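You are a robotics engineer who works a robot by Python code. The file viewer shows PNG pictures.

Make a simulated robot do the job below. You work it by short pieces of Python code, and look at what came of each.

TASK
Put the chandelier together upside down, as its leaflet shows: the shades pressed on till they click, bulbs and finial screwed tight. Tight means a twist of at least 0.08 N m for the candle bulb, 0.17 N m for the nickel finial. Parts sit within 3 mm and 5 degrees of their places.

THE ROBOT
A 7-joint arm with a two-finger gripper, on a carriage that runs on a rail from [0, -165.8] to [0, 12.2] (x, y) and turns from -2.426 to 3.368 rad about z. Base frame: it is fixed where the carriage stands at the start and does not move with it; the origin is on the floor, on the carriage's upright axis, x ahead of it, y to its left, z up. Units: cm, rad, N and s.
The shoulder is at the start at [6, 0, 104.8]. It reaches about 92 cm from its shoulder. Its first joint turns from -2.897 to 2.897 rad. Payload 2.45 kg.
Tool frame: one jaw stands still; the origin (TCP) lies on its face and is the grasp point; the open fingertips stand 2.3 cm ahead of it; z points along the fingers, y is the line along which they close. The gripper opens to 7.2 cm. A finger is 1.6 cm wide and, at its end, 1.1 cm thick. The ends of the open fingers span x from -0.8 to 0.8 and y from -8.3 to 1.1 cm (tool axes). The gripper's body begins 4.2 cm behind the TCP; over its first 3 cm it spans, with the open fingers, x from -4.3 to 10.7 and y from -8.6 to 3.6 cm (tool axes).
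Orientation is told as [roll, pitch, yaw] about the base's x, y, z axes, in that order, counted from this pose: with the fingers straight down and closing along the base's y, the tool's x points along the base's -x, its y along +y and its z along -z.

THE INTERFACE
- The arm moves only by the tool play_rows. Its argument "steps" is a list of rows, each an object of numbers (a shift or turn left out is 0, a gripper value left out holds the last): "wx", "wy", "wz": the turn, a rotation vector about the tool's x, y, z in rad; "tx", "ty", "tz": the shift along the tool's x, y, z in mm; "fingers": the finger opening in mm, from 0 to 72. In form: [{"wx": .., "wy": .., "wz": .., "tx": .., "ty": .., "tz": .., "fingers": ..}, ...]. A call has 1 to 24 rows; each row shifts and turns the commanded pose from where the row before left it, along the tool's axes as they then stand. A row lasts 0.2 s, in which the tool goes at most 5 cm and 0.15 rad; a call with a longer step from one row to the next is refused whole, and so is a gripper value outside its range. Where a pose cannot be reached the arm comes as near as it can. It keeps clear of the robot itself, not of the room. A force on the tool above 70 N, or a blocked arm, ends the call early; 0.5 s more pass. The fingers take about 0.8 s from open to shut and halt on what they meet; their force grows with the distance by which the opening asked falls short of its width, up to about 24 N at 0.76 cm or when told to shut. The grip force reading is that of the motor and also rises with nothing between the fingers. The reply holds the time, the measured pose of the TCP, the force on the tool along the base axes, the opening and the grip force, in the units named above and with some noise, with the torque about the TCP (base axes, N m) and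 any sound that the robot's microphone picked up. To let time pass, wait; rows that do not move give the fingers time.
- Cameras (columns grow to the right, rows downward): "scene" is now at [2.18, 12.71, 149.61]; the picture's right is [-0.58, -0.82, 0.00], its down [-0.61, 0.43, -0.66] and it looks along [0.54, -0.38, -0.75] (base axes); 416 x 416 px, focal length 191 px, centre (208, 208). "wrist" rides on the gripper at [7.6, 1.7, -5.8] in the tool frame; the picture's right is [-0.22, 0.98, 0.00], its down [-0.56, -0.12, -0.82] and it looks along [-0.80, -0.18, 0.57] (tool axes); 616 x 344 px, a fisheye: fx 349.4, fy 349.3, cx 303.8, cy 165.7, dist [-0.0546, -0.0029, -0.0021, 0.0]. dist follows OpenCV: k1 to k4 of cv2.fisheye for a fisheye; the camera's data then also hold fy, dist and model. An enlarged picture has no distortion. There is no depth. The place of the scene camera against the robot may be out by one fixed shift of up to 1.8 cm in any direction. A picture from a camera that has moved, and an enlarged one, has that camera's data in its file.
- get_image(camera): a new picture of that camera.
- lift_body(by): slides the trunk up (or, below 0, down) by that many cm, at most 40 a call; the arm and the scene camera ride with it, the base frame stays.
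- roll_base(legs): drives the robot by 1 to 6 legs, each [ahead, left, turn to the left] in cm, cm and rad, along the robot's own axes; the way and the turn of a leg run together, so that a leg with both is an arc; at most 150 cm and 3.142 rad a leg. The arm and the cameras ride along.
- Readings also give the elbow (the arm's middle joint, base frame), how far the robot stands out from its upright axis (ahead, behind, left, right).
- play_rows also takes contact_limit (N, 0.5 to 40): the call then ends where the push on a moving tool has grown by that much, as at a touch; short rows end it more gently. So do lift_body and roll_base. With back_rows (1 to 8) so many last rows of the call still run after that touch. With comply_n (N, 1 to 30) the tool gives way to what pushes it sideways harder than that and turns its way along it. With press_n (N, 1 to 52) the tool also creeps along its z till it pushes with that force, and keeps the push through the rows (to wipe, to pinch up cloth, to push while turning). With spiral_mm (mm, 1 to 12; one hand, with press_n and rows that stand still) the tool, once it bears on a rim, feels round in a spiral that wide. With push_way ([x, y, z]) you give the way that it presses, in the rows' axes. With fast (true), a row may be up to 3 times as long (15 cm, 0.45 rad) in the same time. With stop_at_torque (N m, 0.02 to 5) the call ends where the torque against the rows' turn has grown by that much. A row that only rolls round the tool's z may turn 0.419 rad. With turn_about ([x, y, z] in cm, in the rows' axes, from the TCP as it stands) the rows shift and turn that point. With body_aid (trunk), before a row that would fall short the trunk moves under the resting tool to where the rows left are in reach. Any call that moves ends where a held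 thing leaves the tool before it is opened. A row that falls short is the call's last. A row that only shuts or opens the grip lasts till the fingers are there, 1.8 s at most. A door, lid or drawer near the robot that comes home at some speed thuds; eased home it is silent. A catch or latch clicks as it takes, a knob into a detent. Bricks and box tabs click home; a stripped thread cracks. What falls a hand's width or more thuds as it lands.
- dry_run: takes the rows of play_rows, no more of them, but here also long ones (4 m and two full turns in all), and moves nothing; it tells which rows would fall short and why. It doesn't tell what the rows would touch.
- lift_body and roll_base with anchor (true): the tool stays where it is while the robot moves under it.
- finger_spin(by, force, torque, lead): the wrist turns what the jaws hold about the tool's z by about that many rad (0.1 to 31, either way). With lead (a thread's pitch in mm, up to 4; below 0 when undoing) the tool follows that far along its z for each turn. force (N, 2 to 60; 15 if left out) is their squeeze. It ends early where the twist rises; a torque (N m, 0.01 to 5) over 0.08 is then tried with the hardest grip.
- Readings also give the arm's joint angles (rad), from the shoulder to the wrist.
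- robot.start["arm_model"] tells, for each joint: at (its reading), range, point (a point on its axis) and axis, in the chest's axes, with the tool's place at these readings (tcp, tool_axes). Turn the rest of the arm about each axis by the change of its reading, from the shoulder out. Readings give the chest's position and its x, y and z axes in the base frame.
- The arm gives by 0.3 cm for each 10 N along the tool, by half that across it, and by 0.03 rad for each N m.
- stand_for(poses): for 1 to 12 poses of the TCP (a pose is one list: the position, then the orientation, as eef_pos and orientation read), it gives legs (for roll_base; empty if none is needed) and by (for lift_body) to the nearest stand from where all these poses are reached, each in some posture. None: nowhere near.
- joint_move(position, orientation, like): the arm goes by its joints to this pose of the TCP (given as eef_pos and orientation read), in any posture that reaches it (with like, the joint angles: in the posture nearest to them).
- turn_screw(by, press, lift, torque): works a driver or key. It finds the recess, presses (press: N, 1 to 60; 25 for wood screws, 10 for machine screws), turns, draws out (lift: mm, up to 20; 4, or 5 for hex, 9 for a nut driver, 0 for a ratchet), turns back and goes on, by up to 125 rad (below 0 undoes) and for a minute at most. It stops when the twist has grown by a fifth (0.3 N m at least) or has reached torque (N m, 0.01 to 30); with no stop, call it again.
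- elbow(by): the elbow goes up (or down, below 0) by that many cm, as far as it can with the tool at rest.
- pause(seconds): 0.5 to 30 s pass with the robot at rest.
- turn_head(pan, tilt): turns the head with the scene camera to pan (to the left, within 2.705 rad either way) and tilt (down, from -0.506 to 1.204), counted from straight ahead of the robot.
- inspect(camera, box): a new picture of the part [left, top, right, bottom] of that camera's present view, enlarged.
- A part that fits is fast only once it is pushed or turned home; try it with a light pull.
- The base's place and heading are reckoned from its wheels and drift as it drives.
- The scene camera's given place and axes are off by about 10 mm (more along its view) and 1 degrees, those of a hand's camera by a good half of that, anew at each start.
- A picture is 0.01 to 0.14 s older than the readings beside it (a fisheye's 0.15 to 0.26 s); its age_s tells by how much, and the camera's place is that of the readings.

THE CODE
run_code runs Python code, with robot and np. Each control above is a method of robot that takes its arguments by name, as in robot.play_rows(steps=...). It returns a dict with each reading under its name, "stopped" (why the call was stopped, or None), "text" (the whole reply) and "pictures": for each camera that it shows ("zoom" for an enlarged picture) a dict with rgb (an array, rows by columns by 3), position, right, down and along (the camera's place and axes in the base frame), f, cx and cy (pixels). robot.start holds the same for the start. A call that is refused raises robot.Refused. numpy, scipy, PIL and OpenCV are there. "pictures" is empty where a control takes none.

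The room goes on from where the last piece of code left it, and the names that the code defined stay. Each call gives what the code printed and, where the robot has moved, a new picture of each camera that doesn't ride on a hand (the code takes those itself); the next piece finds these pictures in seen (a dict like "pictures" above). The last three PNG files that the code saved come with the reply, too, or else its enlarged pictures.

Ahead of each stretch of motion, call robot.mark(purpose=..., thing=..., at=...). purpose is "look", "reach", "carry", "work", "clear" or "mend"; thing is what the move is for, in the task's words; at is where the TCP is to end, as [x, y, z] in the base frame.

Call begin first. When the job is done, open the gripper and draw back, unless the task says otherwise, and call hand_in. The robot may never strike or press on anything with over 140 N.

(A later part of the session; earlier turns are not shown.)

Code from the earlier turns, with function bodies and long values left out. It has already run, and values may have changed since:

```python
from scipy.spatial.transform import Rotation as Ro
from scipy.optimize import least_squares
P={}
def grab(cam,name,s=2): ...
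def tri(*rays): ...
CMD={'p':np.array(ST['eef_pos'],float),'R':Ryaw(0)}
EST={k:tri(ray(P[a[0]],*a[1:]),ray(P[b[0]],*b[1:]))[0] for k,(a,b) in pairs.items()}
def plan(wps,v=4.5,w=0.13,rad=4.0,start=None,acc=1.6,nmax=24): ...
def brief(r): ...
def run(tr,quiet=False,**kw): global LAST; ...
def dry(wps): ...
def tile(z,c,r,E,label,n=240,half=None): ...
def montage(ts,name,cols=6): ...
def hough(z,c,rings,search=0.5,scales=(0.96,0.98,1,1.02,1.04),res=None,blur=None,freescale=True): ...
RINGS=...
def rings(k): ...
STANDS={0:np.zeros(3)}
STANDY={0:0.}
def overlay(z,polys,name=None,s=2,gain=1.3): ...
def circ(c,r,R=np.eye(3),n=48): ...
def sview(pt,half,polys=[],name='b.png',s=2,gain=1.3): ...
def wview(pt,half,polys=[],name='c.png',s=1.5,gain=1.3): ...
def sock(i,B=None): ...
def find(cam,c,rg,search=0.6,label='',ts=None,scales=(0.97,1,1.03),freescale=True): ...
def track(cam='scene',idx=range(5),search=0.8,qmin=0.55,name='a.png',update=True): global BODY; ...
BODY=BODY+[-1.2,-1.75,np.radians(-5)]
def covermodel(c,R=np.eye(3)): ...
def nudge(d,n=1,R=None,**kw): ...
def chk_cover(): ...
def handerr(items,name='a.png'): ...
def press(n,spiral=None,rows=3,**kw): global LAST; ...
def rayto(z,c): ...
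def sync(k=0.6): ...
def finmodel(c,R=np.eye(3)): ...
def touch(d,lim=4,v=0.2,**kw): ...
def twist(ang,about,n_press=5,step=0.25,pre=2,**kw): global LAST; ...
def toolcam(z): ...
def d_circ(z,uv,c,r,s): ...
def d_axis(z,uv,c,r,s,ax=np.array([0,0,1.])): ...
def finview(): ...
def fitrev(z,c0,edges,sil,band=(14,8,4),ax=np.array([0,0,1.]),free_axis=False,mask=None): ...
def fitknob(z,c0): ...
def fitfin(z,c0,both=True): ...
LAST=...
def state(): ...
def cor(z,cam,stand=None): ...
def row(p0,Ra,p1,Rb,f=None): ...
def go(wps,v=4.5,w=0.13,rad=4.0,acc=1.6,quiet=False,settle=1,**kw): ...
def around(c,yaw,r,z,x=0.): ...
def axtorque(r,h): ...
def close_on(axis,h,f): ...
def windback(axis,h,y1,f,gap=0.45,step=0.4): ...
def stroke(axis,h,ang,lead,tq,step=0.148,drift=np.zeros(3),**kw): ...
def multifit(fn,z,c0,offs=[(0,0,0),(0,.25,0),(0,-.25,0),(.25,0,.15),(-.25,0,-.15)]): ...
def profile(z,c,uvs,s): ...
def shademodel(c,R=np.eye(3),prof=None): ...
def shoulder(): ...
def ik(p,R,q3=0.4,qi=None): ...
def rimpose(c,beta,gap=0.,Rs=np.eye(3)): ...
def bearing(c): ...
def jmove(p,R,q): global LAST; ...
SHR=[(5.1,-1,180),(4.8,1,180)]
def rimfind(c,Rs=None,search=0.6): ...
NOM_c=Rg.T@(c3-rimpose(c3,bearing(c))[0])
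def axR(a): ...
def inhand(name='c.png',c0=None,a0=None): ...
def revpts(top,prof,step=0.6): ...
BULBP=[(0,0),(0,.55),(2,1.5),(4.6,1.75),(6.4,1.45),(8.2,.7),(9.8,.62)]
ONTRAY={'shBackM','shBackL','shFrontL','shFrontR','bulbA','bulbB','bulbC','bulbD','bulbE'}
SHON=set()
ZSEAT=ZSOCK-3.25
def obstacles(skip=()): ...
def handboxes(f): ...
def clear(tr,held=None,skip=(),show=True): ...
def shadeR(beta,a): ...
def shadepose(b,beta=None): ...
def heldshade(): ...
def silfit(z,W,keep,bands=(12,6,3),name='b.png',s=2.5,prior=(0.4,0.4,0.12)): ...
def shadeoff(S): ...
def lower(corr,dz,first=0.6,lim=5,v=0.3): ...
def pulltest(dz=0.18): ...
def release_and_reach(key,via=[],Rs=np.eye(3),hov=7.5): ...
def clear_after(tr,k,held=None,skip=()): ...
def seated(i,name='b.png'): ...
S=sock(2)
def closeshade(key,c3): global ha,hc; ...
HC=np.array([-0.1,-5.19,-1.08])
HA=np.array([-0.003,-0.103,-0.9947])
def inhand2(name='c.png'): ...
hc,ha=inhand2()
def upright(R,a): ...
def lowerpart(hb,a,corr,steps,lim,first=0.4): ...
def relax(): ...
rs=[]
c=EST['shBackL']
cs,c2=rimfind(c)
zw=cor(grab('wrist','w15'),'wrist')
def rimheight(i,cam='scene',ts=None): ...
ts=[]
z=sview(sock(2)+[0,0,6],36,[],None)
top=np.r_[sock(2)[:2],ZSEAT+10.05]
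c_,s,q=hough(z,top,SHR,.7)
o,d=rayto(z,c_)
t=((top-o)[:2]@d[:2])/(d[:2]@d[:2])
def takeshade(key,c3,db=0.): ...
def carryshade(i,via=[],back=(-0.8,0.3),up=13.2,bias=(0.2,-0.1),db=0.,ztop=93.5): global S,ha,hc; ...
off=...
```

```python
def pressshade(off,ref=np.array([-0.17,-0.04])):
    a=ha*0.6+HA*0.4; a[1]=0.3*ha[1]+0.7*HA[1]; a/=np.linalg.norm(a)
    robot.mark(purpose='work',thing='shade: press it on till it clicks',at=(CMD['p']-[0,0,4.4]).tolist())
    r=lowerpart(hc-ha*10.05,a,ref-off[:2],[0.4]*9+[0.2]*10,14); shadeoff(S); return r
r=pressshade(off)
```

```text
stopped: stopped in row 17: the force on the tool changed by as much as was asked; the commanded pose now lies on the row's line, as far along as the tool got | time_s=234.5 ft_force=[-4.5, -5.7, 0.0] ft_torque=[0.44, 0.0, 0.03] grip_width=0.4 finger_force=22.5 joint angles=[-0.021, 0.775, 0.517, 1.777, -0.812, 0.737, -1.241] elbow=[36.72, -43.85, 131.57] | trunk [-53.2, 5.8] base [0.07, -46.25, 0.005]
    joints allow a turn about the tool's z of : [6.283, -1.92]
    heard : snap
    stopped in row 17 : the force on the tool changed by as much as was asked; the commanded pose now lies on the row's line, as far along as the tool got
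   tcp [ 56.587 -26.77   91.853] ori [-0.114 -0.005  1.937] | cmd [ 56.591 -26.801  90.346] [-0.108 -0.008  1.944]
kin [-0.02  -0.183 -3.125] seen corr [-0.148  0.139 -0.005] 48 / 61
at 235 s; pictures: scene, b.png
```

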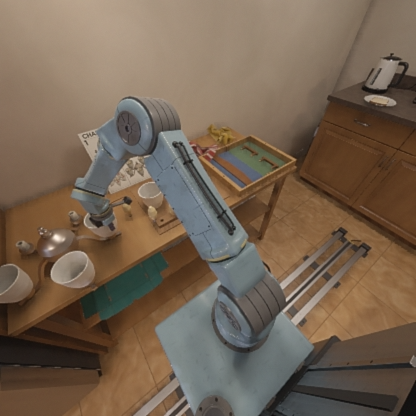

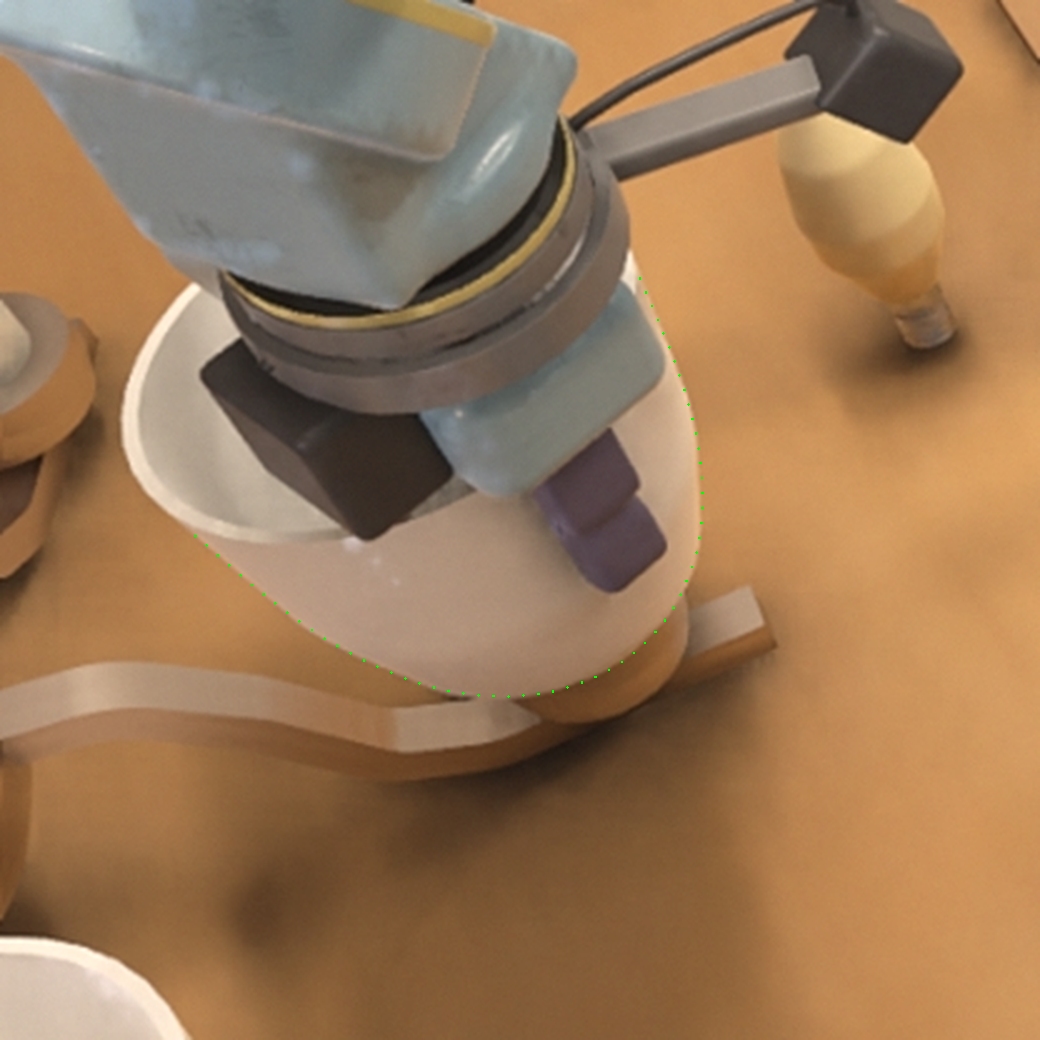

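```python
def relax():
    F=np.array(LAST.get('mean force') or LAST['ft_force']); d=np.r_[np.clip(F[:2]*0.02,-.14,.14),-0.08 if F[2]<1.5 else 0]
    if np.linalg.norm(d)>0.03:
        r=run([(CMD['p']+d,CMD['R'],None)],quiet=True); print('relaxed',r['ft_force'],r['ft_torque'],r.get('heard'))
relax(); SHON.add(4); sync(0.5)
r=release_and_reach('shFrontR')
track(idx=(0,1),name=None); rimheight(4); rimheight(3)
c=EST['shFrontR']; cs,c2=rimfind(c); print(cs-c)
zw=cor(grab('wrist','w15'),'wrist'); overlay(zw,shademodel(cs)[:1],'w15.png',2)
```

```text
relaxed [0.8, -4.8, 2.0] [-0.3, -0.3, -0.13] None
every row is in reach
clear [('fix-shade4', 0.17), ('mov-shade4', 0.71), ('fix-shFrontR', 2.09), ('mov-shFrontR', 2.19), ('body-shade4', 4.15), ('box-shade4', 4.19)]
clear [('fix-shFrontR', 2.09), ('mov-shFrontR', 2.19), ('mov-shade4', 3.8), ('fix-shade4', 4.04), ('mov-shFrontL', 5.96), ('fix-bulbB', 6.09)]
open 1.67 None
stopped: None | time_s=239.3 ft_force=[-0.3, 0.4, 0.1] ft_torque=[0.01, -0.01, 0.01] grip_width=1.67 finger_force=0.1 joint angles=[0.496, 0.731, 0.405, 1.681, -0.644, 0.84, -1.445] elbow=[32.97, -58.85, 132.6] | trunk [-53.2, 5.8] base [0.07, -46.25, 0.005]
    joints allow a turn about the tool's z of : [6.283, -1.745]
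   tcp [ 60.38  -59.223  94.892] ori [-0.095  0.006  1.342] | cmd [ 60.172 -59.117  94.934] [-0.103  0.     1.338]
scene body [62.728 -8.221] -23.080822584808665 change [0.075 0.043] 0.2144019473085151 used [0, 1] res [-0.    0.01  0.   -0.01]
scene shade 4 rim z 93.46 side [-0.001  0.009] s 1.022 q 1.13
scene shade 3 rim z 93.43 side [-0.012  0.026] s 1.021 q 1.23
rim [-0.15  -0.128  0.   ] 0.999 0.54
[-0.137 -0.12  -0.013]
at 239 s; pictures: scene, w15.png
```

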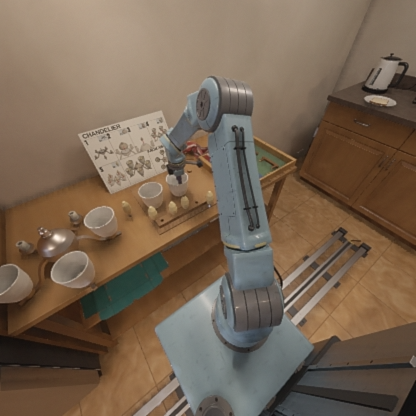

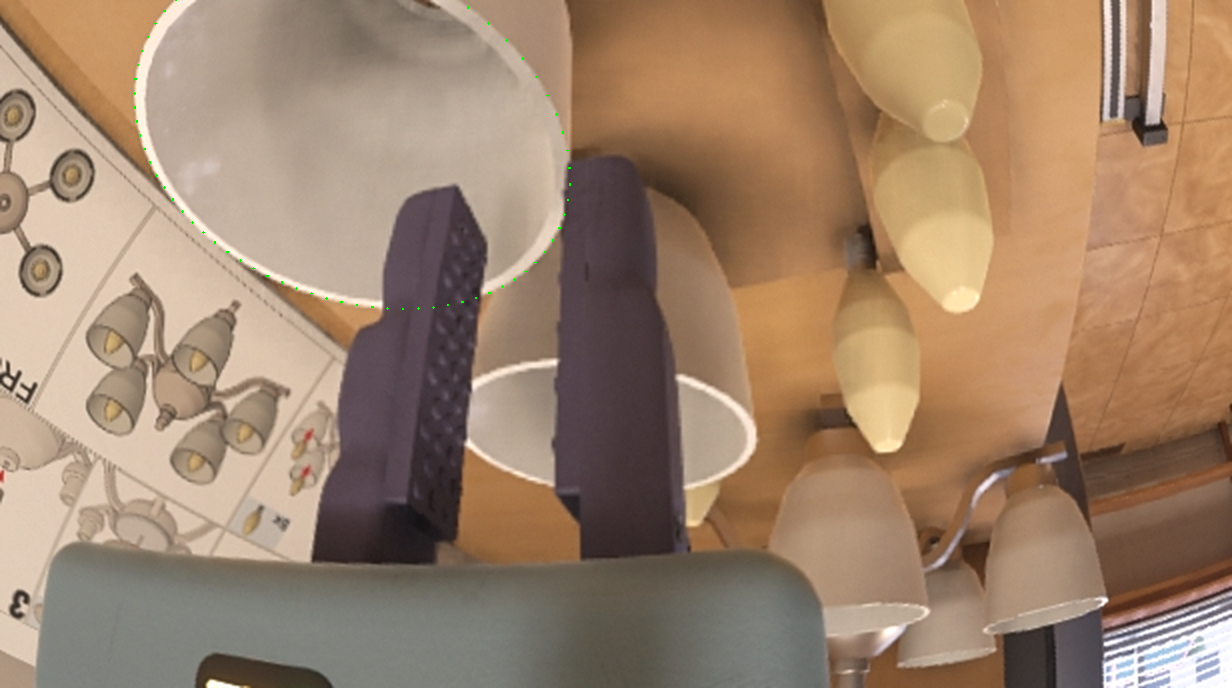

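```python
ZB=wview(EST['bulbB']-[0,0,5.5],62,[circ(EST['bulbB']-[0,0,d],r) for d,r in BULBP[1:]],'a.png',2,1.4)
if takeshade('shFrontR',(cs+c2)/2):
    hc,ha=HC,HA; sync(0.4); p0=CMD['p'].copy(); R=CMD['R']
    wp=[(p0+[0,0,3],R),(p0+[2.5,0,15.5],R)]; tr=plan(wp,rad=1.5,acc=1.1)
    ride=[(wp[-1][0]+[0,y,0],R,None) for y in np.linspace(2,27.5,12)]
    if dry(wp) and clear_after(tr+ride,1,heldshade())>1.3:
        robot.mark(purpose='carry',thing='shade onto the left socket',at=[68.8,2.5,92])
        r=run(tr+[tr[-1]],quiet=True)
        pb,Rb=state()
        r=robot.roll_base(legs=[[0,27.2,0]]); LAST=r
        STANDS[2]=STANDS[1].copy(); STANDY[2]=-19.05; STAND=2
        pa,Ra=state(); CMD['p']=CMD['p']+pa-pb; brief(r)
```

```text
clear [('body-bulbD', 3.45), ('fix-bulbD', 3.89), ('cam-bulbD', 4.07), ('box-bulbD', 4.4), ('mov-bulbD', 7.18), ('mov-shFrontL', 7.34)]
[-1.0, -0.6, 0.4] None None
rim [0.158 0.026 0.   ] 1.015 0.49
off [ 0.13 -0.33  0.  ]
[2.1, 0.7, 0.8] 0.44 None
every row is in reach
clear [('held-shFrontL', 3.65), ('held-shade4', 4.72), ('fix-bulbD', 4.79), ('body-bulbD', 5.93), ('held-bulbA', 6.24), ('cam-bulbD', 6.31)]
stopped: None | time_s=245.9 ft_force=[-0.3, -0.3, -1.7] ft_torque=[0.01, 0.08, -0.03] grip_width=0.44 finger_force=22.4 joint angles=[0.483, 0.681, 0.435, 1.445, -0.649, 1.157, -1.634] elbow=[31.65, -30.85, 134.34] | trunk [-53.2, 5.8] base [-0.19, -19.57, 0.008]
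   tcp [ 63.964 -32.421 104.449] ori [-0.1    0.001  1.345] | cmd [ 63.972 -32.578 104.506] [-0.106 -0.     1.34 ]
at 246 s; pictures: scene, a.png
```

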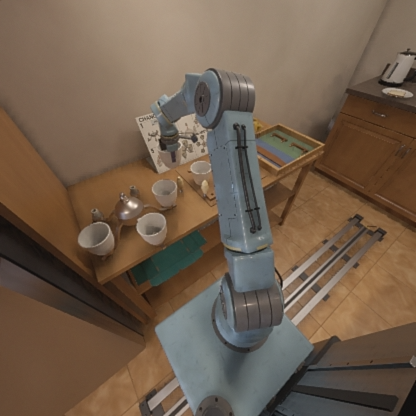

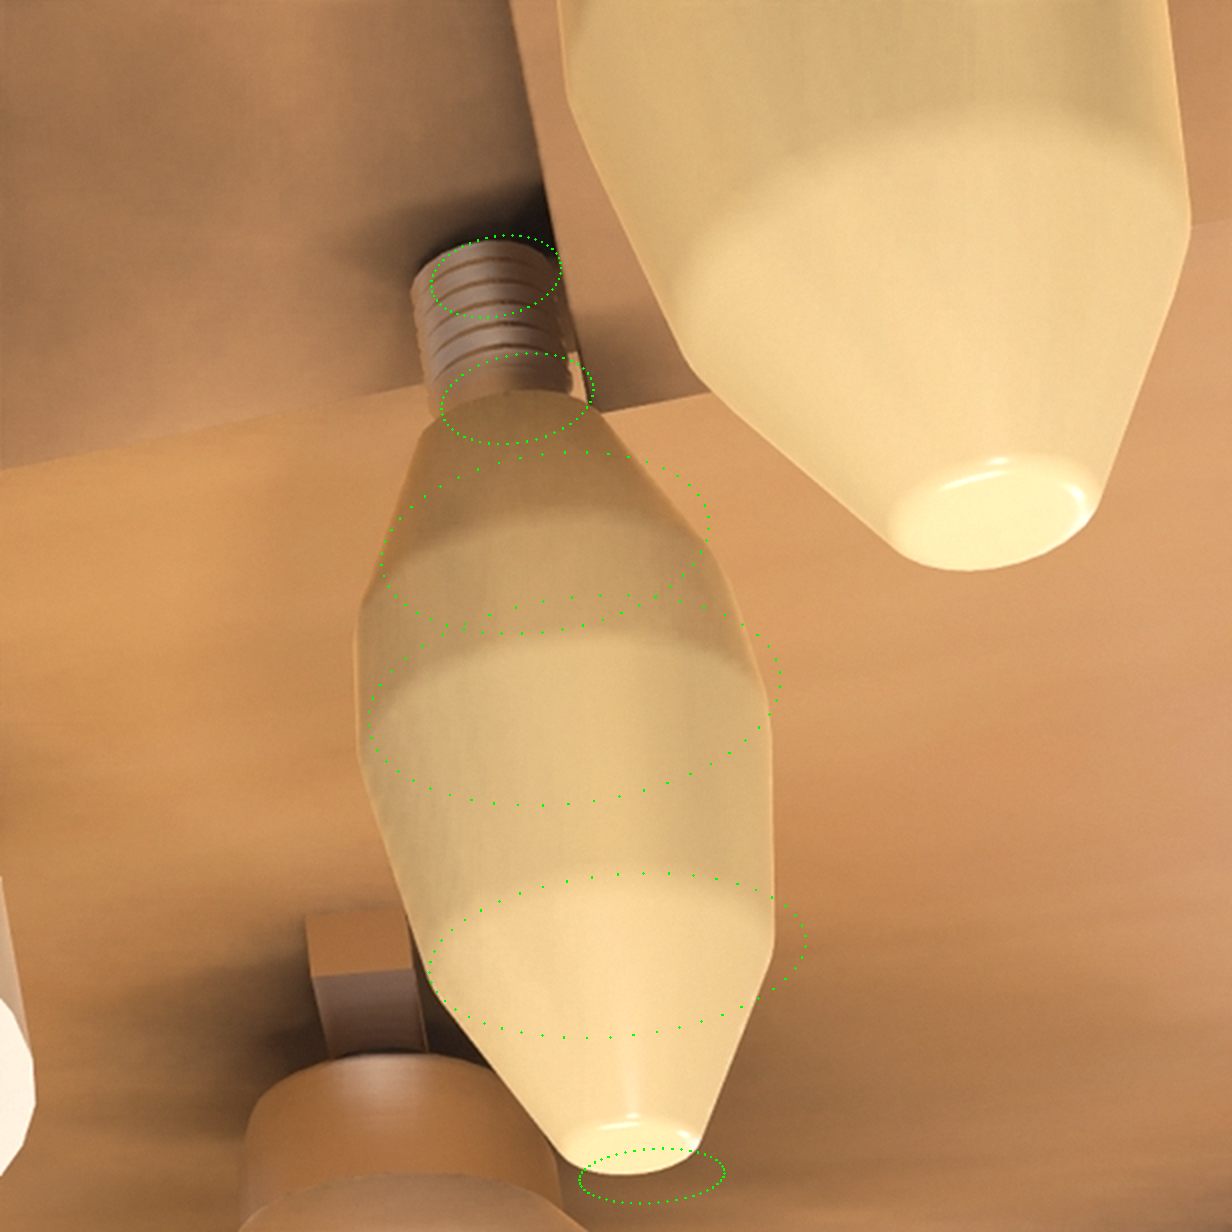

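```python
STANDY[2]=-19.5
def register(items):
    ts=[];got=[]
    for n,X,rg in items:
        c_,s,q,z=find('scene',X,rg,0.9,n,ts,scales=(1,) if 'bulb' in n else (0.98,1.02),freescale='bulb' not in n)
        if c_ is not None and q>0.7: got.append((X,c_)); print(n,(c_-X)[:2],round(q,2))
    montage(ts,'a.png',5); o=np.array([0,STANDY[STAND]])
    def f(x):
        Rz=Ro.from_rotvec([0,0,x[2]]).as_matrix()[:2,:2]; return np.r_[np.concatenate([Rz@(c_[:2]-o)+o+x[:2]-X[:2] for X,c_ in got]),x[2]*5]
    s=least_squares(f,np.zeros(3),loss='soft_l1',f_scale=.05); print(s.x*[1,1,1000],np.round(s.fun,2))
    pb,Rb=state(); STANDS[STAND]=STANDS[STAND]+s.x; pa,Ra=state(); CMD['p']=CMD['p']+pa-pb; CMD['R']=Ra@Rb.T@CMD['R']
ZRIM=93.45
rim=lambda i:np.r_[sock(i)[:2],ZRIM]
register([('S0',sock(0),RINGS['S_']),('S1',sock(1),RINGS['S_'])]+[('r%d'%i,rim(i),SHR) for i in(2,3,4)]+[(k,EST[k],rings(k)) for k in('bulbA','bulbB','hole1')]+[('FL',EST['shFrontL'],SHR)])
hc,ha=inhand2()
```

```text
S0 [-0.111 -0.011] 0.97
S1 [-0.112 -0.002] 0.94
r2 [-0.059  0.09 ] 1.09
r3 [-0.118 -0.007] 1.12
r4 [-0.089 -0.019] 1.05
bulbB [-0.151  0.106] 1.26
hole1 [-0.123  0.092] 1.97
FL [-0.111  0.104] 0.94
[ 0.107 -0.105  0.979] [-0.01 -0.04 -0.03 -0.03  0.02  0.04 -0.02 -0.07  0.02 -0.06 -0.02  0.06  0.01  0.04  0.02  0.06  0.  ]
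in hand rim [ 0.123 -5.114 -1.448] axis [ 0.001 -0.12  -0.993] bottom [ 0.109 -3.911  8.53 ] score 0.57 [ 0.012  0.093 -0.456 -0.017  0.003  0.041]
at 246 s; pictures: a.png, c.png
```

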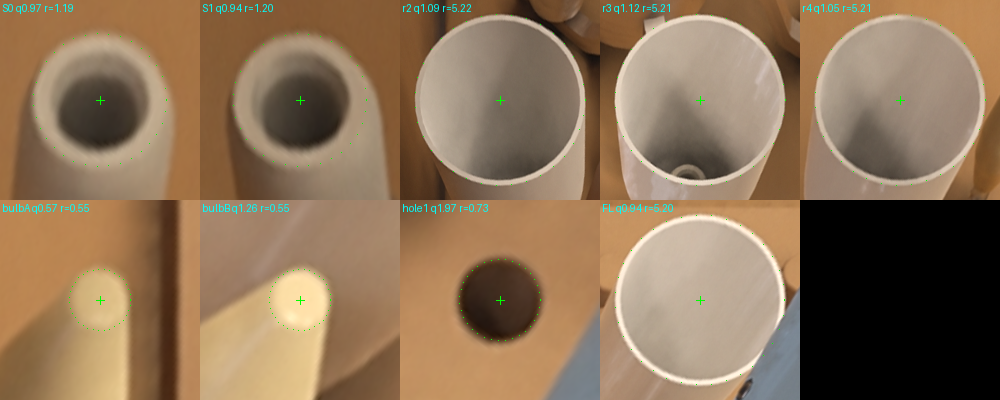

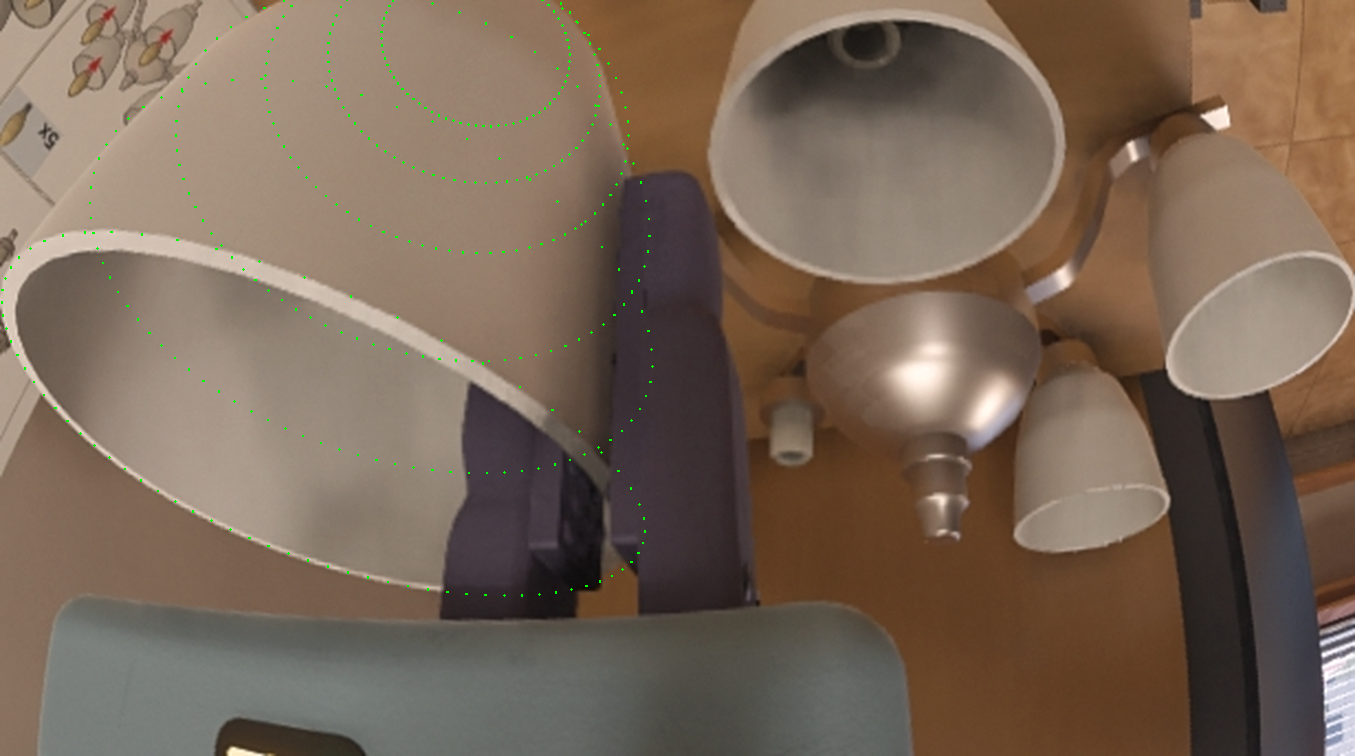

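```python
def fixlean(hc,ha):
    a=ha.copy(); a[1]=0.2*ha[1]+0.8*HA[1]; a/=np.linalg.norm(a); cam=np.array([7.63,2.0,-5.76]); return cam+(hc-cam)*1.01,a
hc,ha=fixlean(hc,ha); track(idx=(0,1),name=None)
S=sock(1); T=S+[0.05,-0.15,0]; b=bearing(S); sync(0.5)
wp=[shadepose([74,-10,96]),shadepose([T[0],T[1],94.5],b),shadepose(T+[0,0,1.2],b)]
tr=plan(wp,rad=[8,4],acc=1.1)
if dry(wp) and clear(tr,heldshade(),skip=['sock1'])>1.5 and clear_after([tr[-1],(tr[-1][0]-[0,0,4.6],tr[-1][1],None)],0,heldshade(),skip=['sock1'])>1.0:
    robot.mark(purpose='carry',thing='shade onto the left socket',at=(wp[-1][0]-[0,0,4.4]).tolist())
    r=run(tr+[tr[-1]]); off=shadeoff(S); print(off)
```

```text
scene body [62.715 -8.273] -23.019045427607207 change [-0.013 -0.052] 0.06177715720145626 used [0, 1] res [-0.  0.  0. -0.]
every row is in reach
clear [('held-shade4', 3.45), ('cam-dome', 4.48), ('held-wall', 4.56), ('fix-dome', 5.03), ('box-wall', 5.12), ('held-dome', 5.61)]
clear [('cam-dome', 2.6), ('body-dome', 4.54), ('held-wall', 4.56), ('fix-dome', 4.96), ('box-wall', 5.12), ('box-shade2', 5.55)]
stopped: None | time_s=249.1 ft_force=[0.6, 0.7, -2.2] ft_torque=[-0.02, 0.13, 0.02] grip_width=0.44 finger_force=22.1 joint angles=[-0.099, 0.958, 0.483, 1.18, -0.792, 1.176, -1.607] elbow=[40.44, -13.84, 125.33] | trunk [-53.2, 5.8] base [-0.13, -19.26, 0.004]
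    joints allow a turn about the tool's z of : [6.283, -1.396]
   tcp [68.741  2.452 96.029] ori [-0.106 -0.004  1.906] | cmd [68.869  2.429 96.031] [-0.107  0.001  1.908]
kin [-0.09  -0.099  1.196] seen corr [0.158 0.089 0.011] 28 / 54
[ 0.068 -0.011  1.207]
at 249 s; pictures: scene, b.png
```

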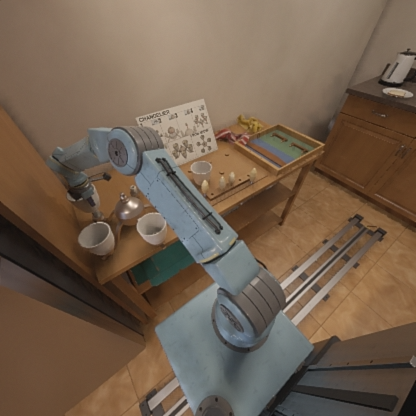

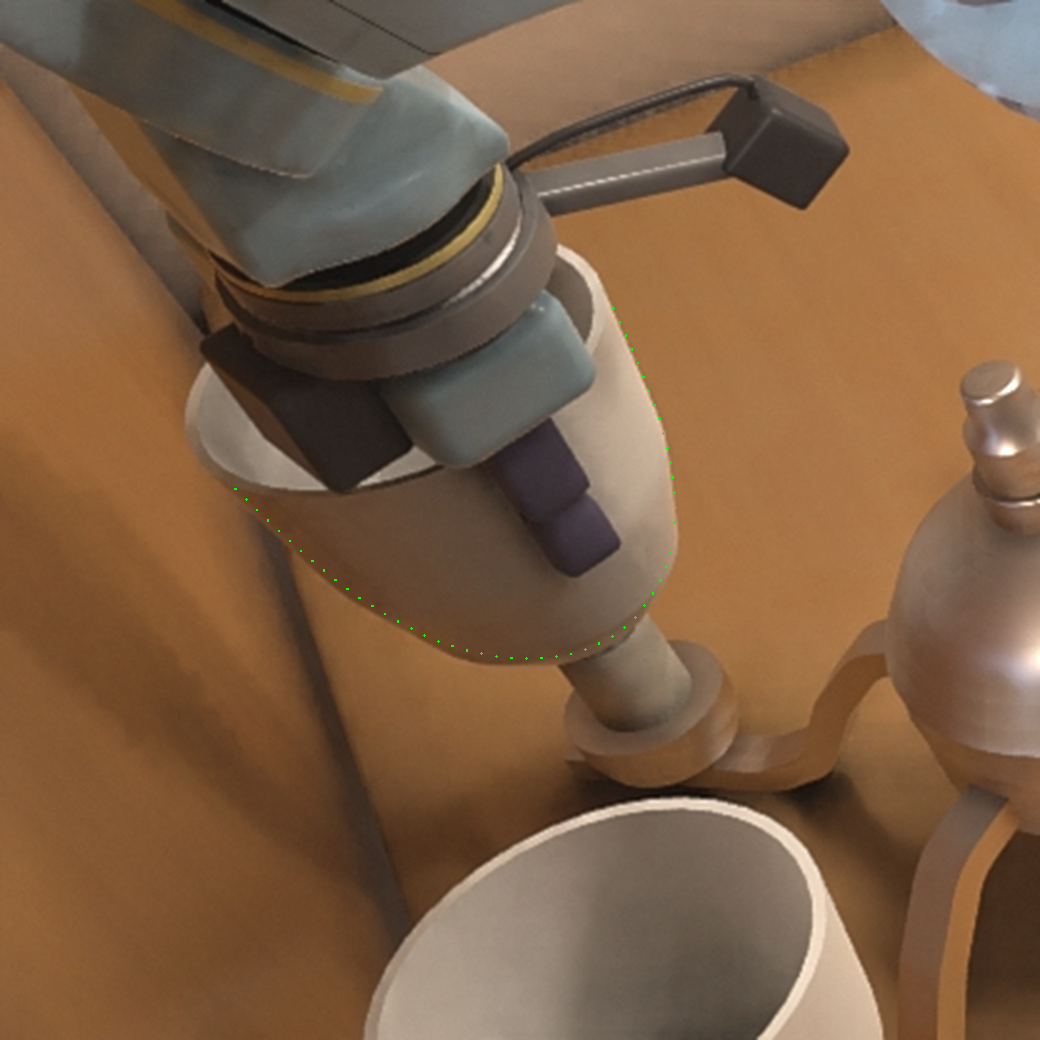

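```python
r=pressshade(np.array([-0.12,-0.04,0])); print(state()[0]+state()[1]@(hc-ha*10.05)-S)
```

```text
stopped: stopped in row 17: the force on the tool changed by as much as was asked; the commanded pose now lies on the row's line, as far along as the tool got | time_s=253.1 ft_force=[0.6, -2.5, 1.9] ft_torque=[0.02, -0.03, 0.0] grip_width=0.44 finger_force=22.8 joint angles=[-0.094, 1.011, 0.487, 1.222, -0.819, 1.068, -1.522] elbow=[41.84, -13.81, 123.47] | trunk [-53.1, 5.9] base [-0.13, -19.26, 0.004]
    joints allow a turn about the tool's z of : [5.934, -1.571]
    heard : snap
    stopped in row 17 : the force on the tool changed by as much as was asked; the commanded pose now lies on the row's line, as far along as the tool got
   tcp [68.604  2.351 91.55 ] ori [-0.118  0.001  1.901] | cmd [68.842  2.422 90.043] [-0.104 -0.     1.908]
kin [-0.12  -0.225 -3.224] seen corr [0.018 0.168 0.   ] 30 / 50
[-0.12  -0.225 -3.224]
at 253 s; pictures: scene, b.png
```

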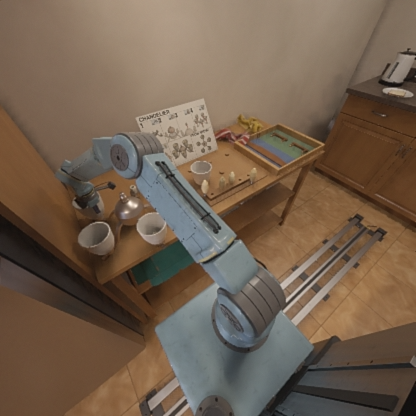

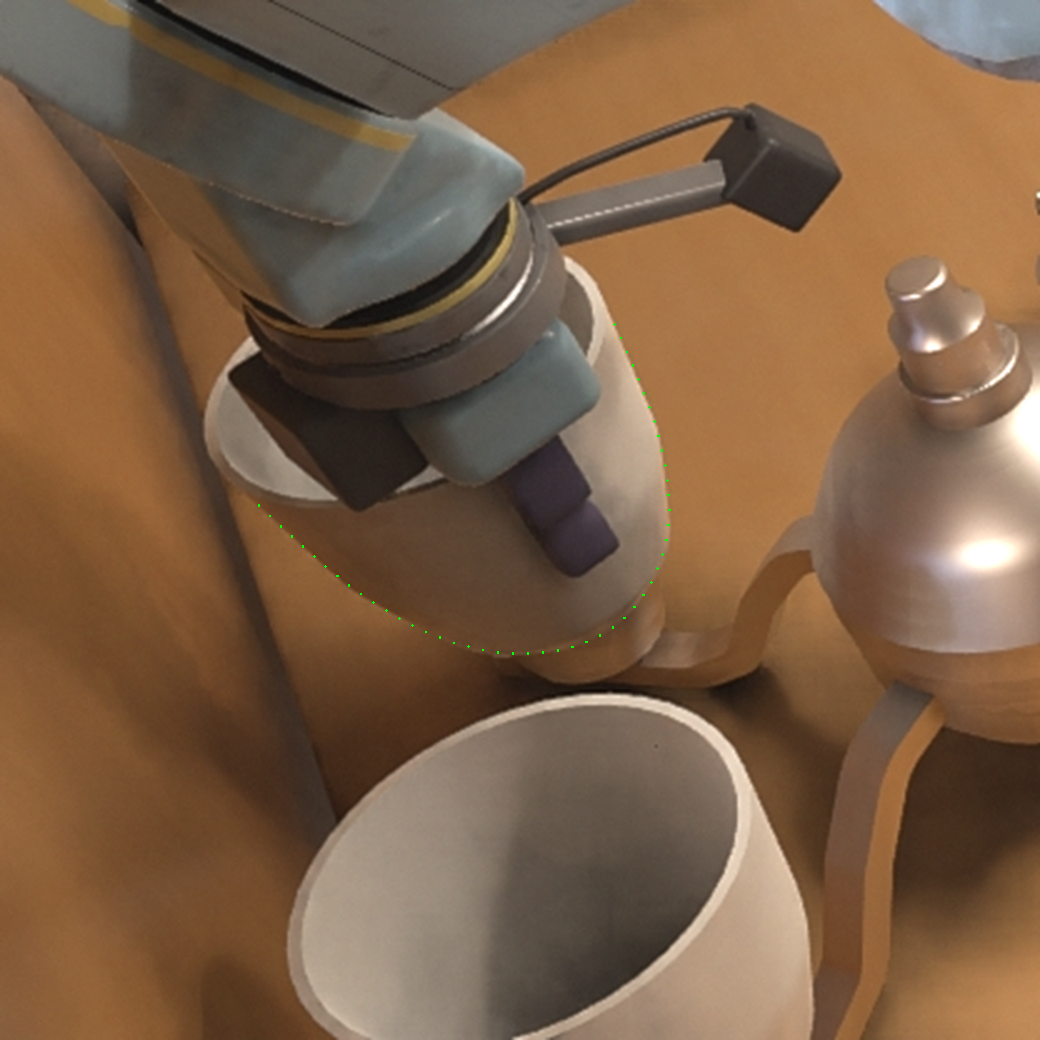

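```python
def trackrims(idx,socks=(),update=True):
    global BODY
    got={}
    for i in list(idx)+list(socks):
        c_,s,q,z=find('scene',rim(i) if i in idx else sock(i),SHR if i in idx else RINGS['S_'],0.8,scales=(1.02,) if i in idx else (1,))
        if c_ is not None and q>0.7: got[i]=c_
    if len(got)<2: print('too few',got); return
    s=least_squares(lambda B:np.concatenate([(sock(i,B)-c_)[:2] for i,c_ in got.items()]),BODY,loss='soft_l1',f_scale=.1)
    print('body',s.x[:2],np.degrees(s.x[2]).round(2),'change',s.x[:2]-BODY[:2],np.degrees(s.x[2]-BODY[2]).round(2),'used',list(got),'res',np.round(s.fun,2))
    if update: BODY=s.x
SHON.add(1); sync(0.6)
r=release_and_reach('shFrontL',via=[(np.array([68.5,-9,102]),shadeR(0.13,HA))])
trackrims((1,2,3,4),(0,))
c=EST['shFrontL']; cs,c2=rimfind(c); print(cs-c)
zw=cor(grab('wrist','w15'),'wrist'); overlay(zw,shademodel(cs)[:1],'w15.png',2)
```

```text
every row is in reach
clear [('fix-shade1', 0.33), ('mov-shade1', 0.6), ('fix-shFrontL', 2.09), ('mov-shFrontL', 2.2), ('cam-dome', 3.05), ('fix-dome', 3.2)]
clear [('fix-shFrontL', 2.09), ('mov-shFrontL', 2.2), ('fix-dome', 3.2), ('fix-shade4', 3.82), ('mov-shade1', 4.09), ('fix-shade1', 4.29)]
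open 1.66 None
stopped: None | time_s=258.2 ft_force=[-0.3, 0.4, 0.0] ft_torque=[-0.01, -0.02, -0.03] grip_width=1.66 finger_force=0.0 joint angles=[0.635, 0.803, 0.346, 1.494, -0.604, 0.946, -1.564] elbow=[32.48, -37.03, 130.41] | trunk [-53.1, 5.9] base [-0.13, -19.26, 0.004]
    joints allow a turn about the tool's z of : [6.283, -1.745]
   tcp [ 60.954 -44.237  95.121] ori [-0.096  0.005  1.152] | cmd [ 60.565 -44.445  95.003] [-0.103  0.     1.142]
body [62.765 -8.282] -23.14 change [ 0.051 -0.009] -0.13 used [1, 2, 3, 4, 0] res [-0.04 -0.02 -0.   -0.06  0.03  0.04 -0.01  0.03  0.02 -0.  ]
rim [-0.054 -0.118  0.   ] 0.99 0.54
[ 0.057 -0.087 -0.103]
at 258 s; pictures: scene, w15.png
```

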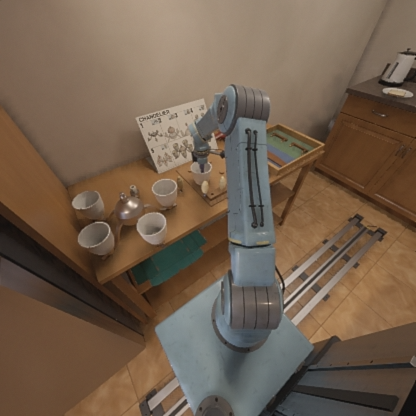

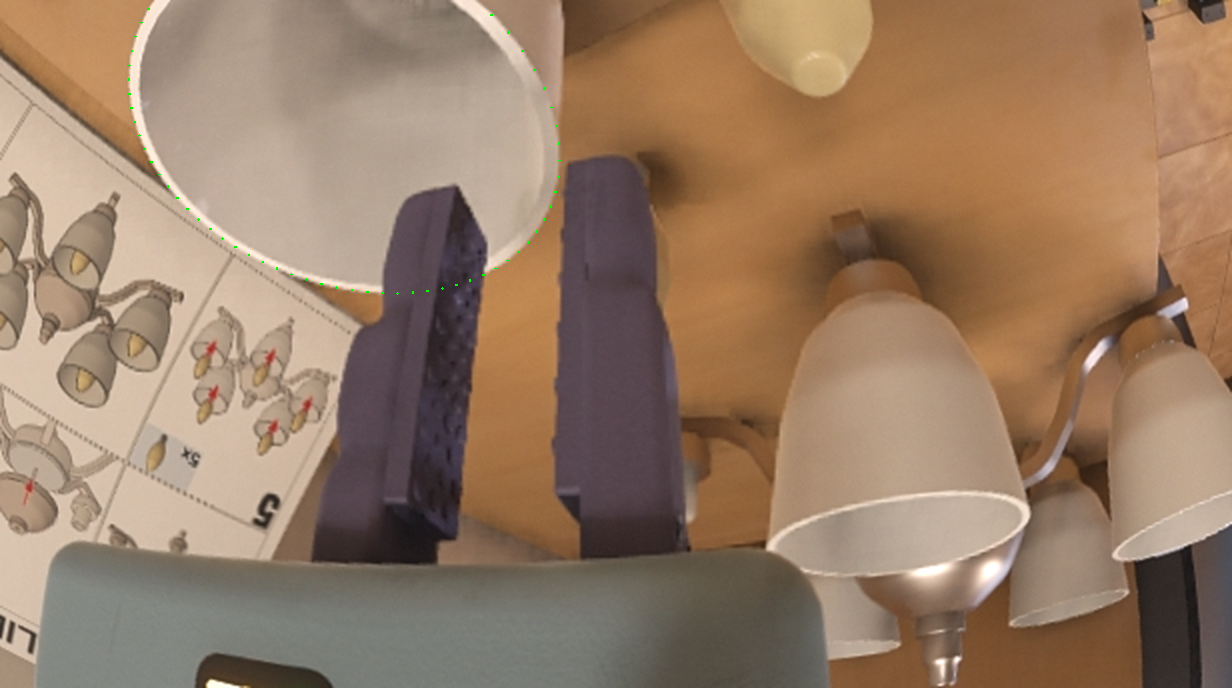

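```python
if takeshade('shFrontL',(cs+c2)/2):
    off=carryshade(0,via=[np.array([76,-30,93.8])],back=(1.0,0.3),bias=(0.0,-0.15))
```

```text
clear [('fix-bulbB', 1.7), ('body-bulbB', 2.35), ('cam-bulbC', 2.36), ('box-bulbB', 3.23), ('mov-bulbB', 5.0), ('cam-bulbB', 7.91)]
[0.5, -0.1, 0.2] None None
rim [-0.536 -0.316  0.   ] 0.935 0.57
off [0.363 0.059 0.   ]
[2.6, -0.8, 3.1] 0.38 None
every row is in reach
clear [('fix-bulbB', 3.98), ('held-bulbA', 4.84), ('held-bulbB', 4.96), ('mov-bulbB', 5.44), ('fix-dome', 6.18), ('held-shade4', 6.61)]
stopped: None | time_s=264.0 ft_force=[0.3, -0.4, -1.7] ft_torque=[0.01, 0.05, -0.03] grip_width=0.38 finger_force=22.2 joint angles=[0.152, 0.969, 0.447, 1.131, -0.759, 1.215, -1.658] elbow=[41.12, -22.88, 125.02] | trunk [-53.1, 5.9] base [-0.13, -19.26, 0.004]
    joints allow a turn about the tool's z of : [6.283, -1.396]
   tcp [ 72.888 -15.403  96.127] ori [-0.093 -0.005  1.634] | cmd [ 72.924 -15.352  96.371] [-0.103 -0.003  1.637]
in hand rim [-0.194 -5.07  -1.11 ] axis [ 0.001 -0.119 -0.993] bottom [-0.2   -3.878  8.869] score 0.56 [-0.068  0.136 -0.113 -0.016 -0.001 -0.005]
kin [-0.412 -0.09   0.927] seen corr [0.173 0.223 0.016] 28 / 56
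off [-0.239  0.133  0.943] axis [ 0.026 -0.004  1.   ]
at 264 s; pictures: scene, c.png, b.png
```

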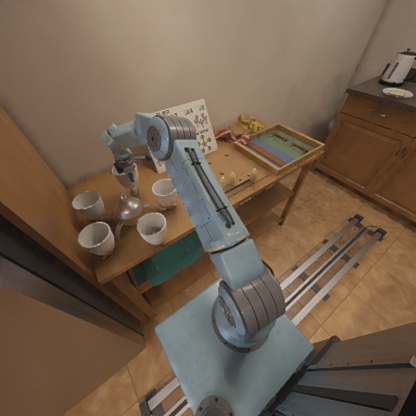

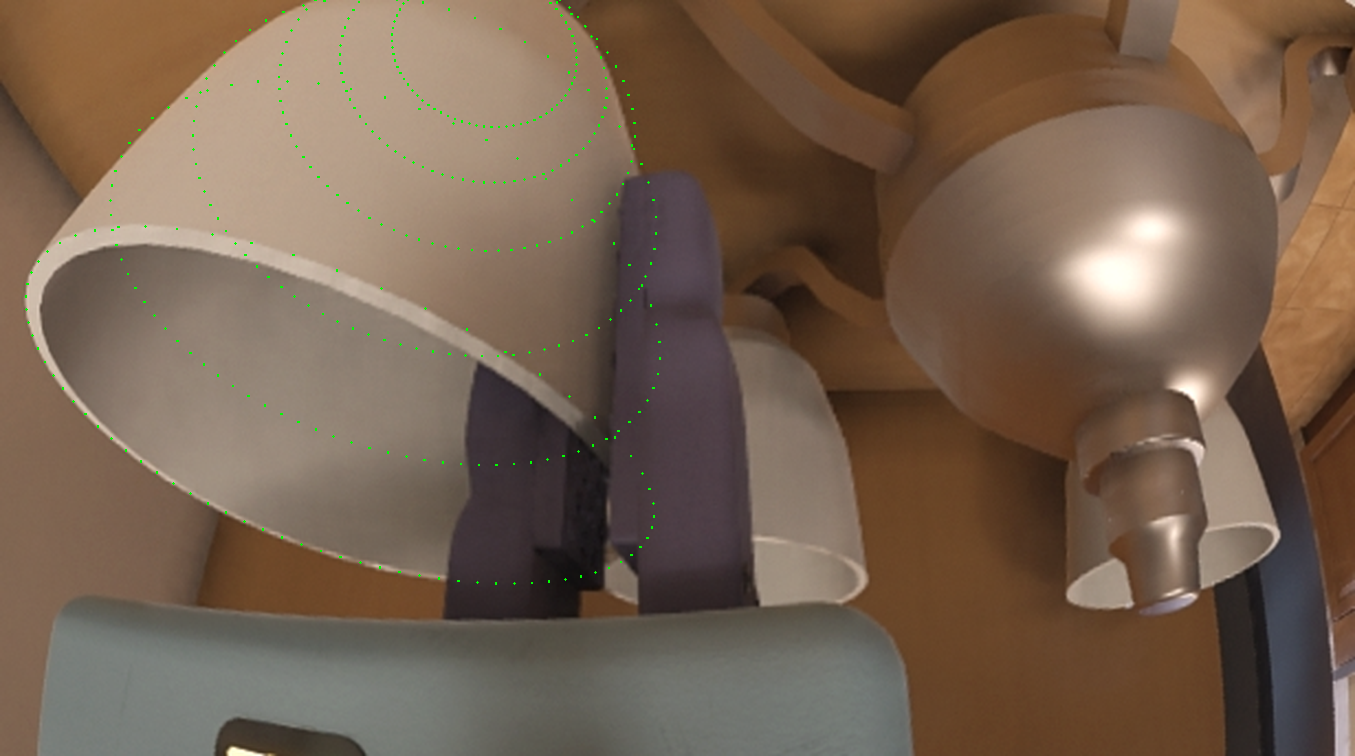

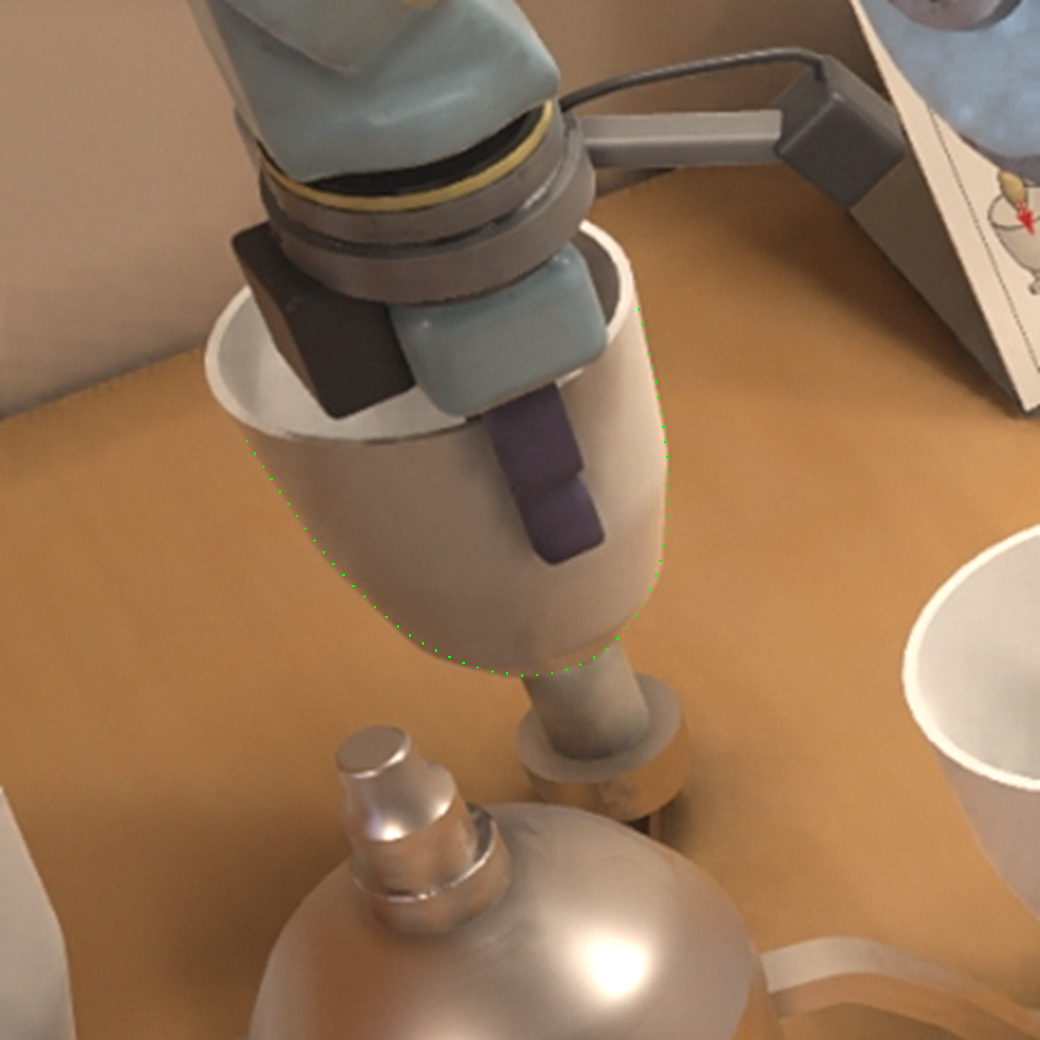

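```python
hc,ha=fixlean(hc,ha); sync(0.85); off=shadeoff(S); print(off)
r=pressshade(off,ref=np.array([-0.12,-0.04]))
```

```text
kin [-0.218  0.001  0.885] seen corr [0.131 0.123 0.011] 29 / 56
[-0.086  0.124  0.896]
stopped: stopped in row 18: the force on the tool changed by as much as was asked; the commanded pose now lies on the row's line, as far along as the tool got | time_s=268.1 ft_force=[1.0, 0.2, 0.1] ft_torque=[0.04, 0.03, 0.02] grip_width=0.38 finger_force=21.8 joint angles=[0.154, 1.007, 0.431, 1.192, -0.754, 1.073, -1.576] elbow=[42.05, -23.0, 123.44] | trunk [-53.2, 5.8] base [-0.13, -19.26, 0.004]
    joints allow a turn about the tool's z of : [5.934, -1.571]
    heard : snap
    stopped in row 18 : the force on the tool changed by as much as was asked; the commanded pose now lies on the row's line, as far along as the tool got
   tcp [ 72.866 -15.492  91.917] ori [-0.118  0.001  1.631] | cmd [ 72.775 -15.534  90.116] [-0.104 -0.001  1.635]
kin [-0.019 -0.139 -3.199] seen corr [-0.185  0.179 -0.012] 45 / 53
at 268 s; pictures: scene, b.png
```

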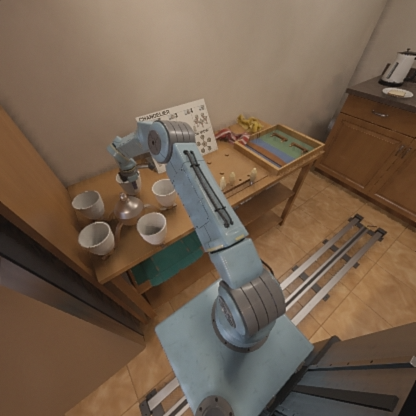

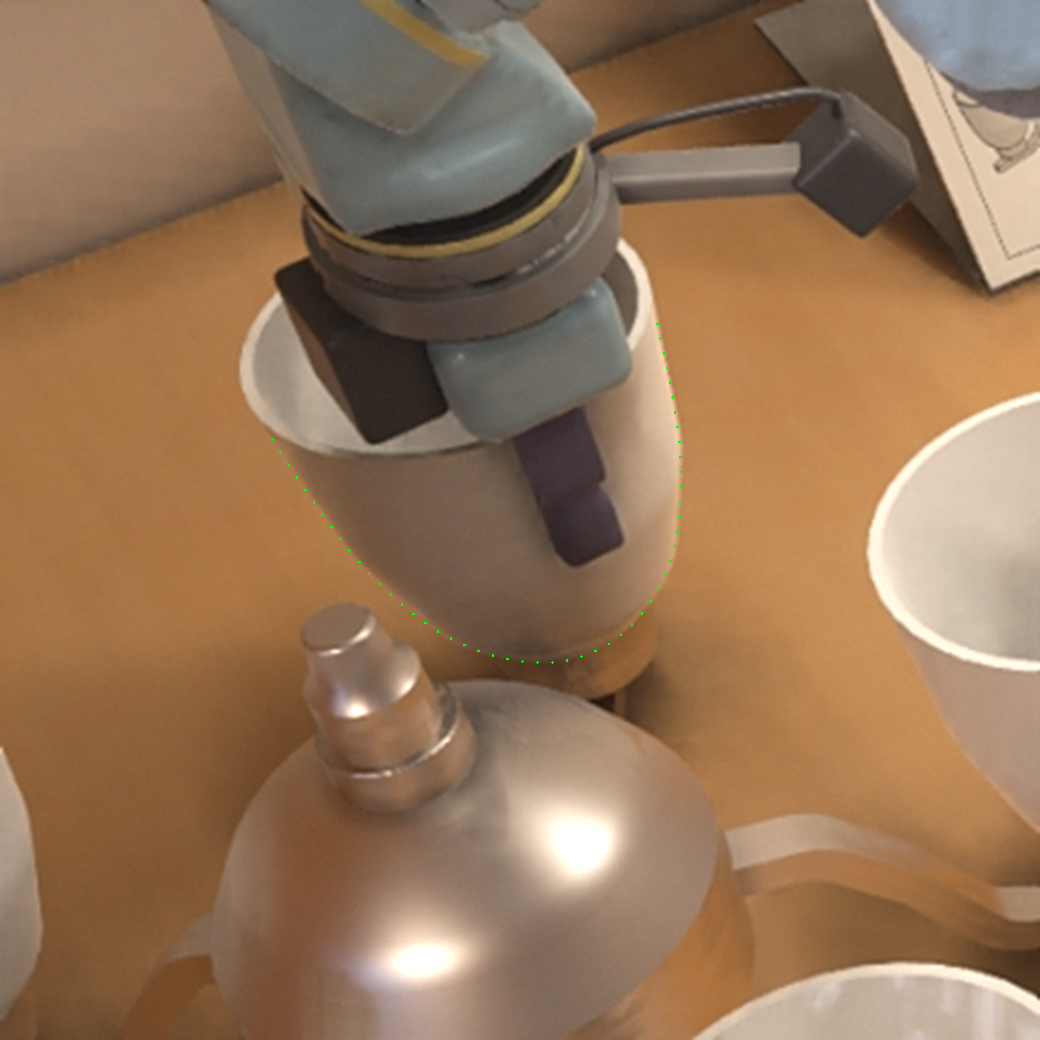

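```python
RG_=[([(556,1147),(700,1143)],None),([(430,985),(774,950)],(640,870)),([(358,755),(770,715)],(600,632)),([(358,615),(718,568)],(580,507)),([(425,432),(603,413)],(520,391)),([(412,290),(560,265)],(495,240))]
def f(x):
    ax=np.r_[x[:2],0]; o=[(x[1]-EST['bulbB'][1]+0.12)]
    for j,(sl_,ne) in enumerate(RG_):
        c_=ax+[0,0,x[2+2*j]]; r_=x[3+2*j]
        o+=[d_axis(ZB,uv,c_,r_,2) for uv in sl_]
        o+=[.3*d_circ(ZB,ne,c_,r_,2)] if ne else [.3*d_circ(ZB,(620,1174),c_,r_-.05,2)]
    return o
s=least_squares(f,[57,-43,90.4,.55,88.3,1.4,86,1.75,84.6,1.6,82.5,.8,80.6,.7]); print(s.x[:2],s.x[2:].reshape(-1,2),s.x[2]-s.x[2::2],np.round(s.fun,2))
```

```text
[ 57.168 -42.927] [[90.339  0.546]
 [88.482  1.37 ]
 [86.361  1.727]
 [84.911  1.572]
 [82.954  0.808]
 [80.945  0.705]] [0.    1.858 3.979 5.429 7.386 9.395] [-0.    0.02 -0.02  0.    0.01 -0.01  0.    0.02 -0.02  0.    0.02 -0.02  0.   -0.05  0.05  0.   -0.02  0.02  0.  ]
at 268 s; pictures: none, as the robot has not moved
```

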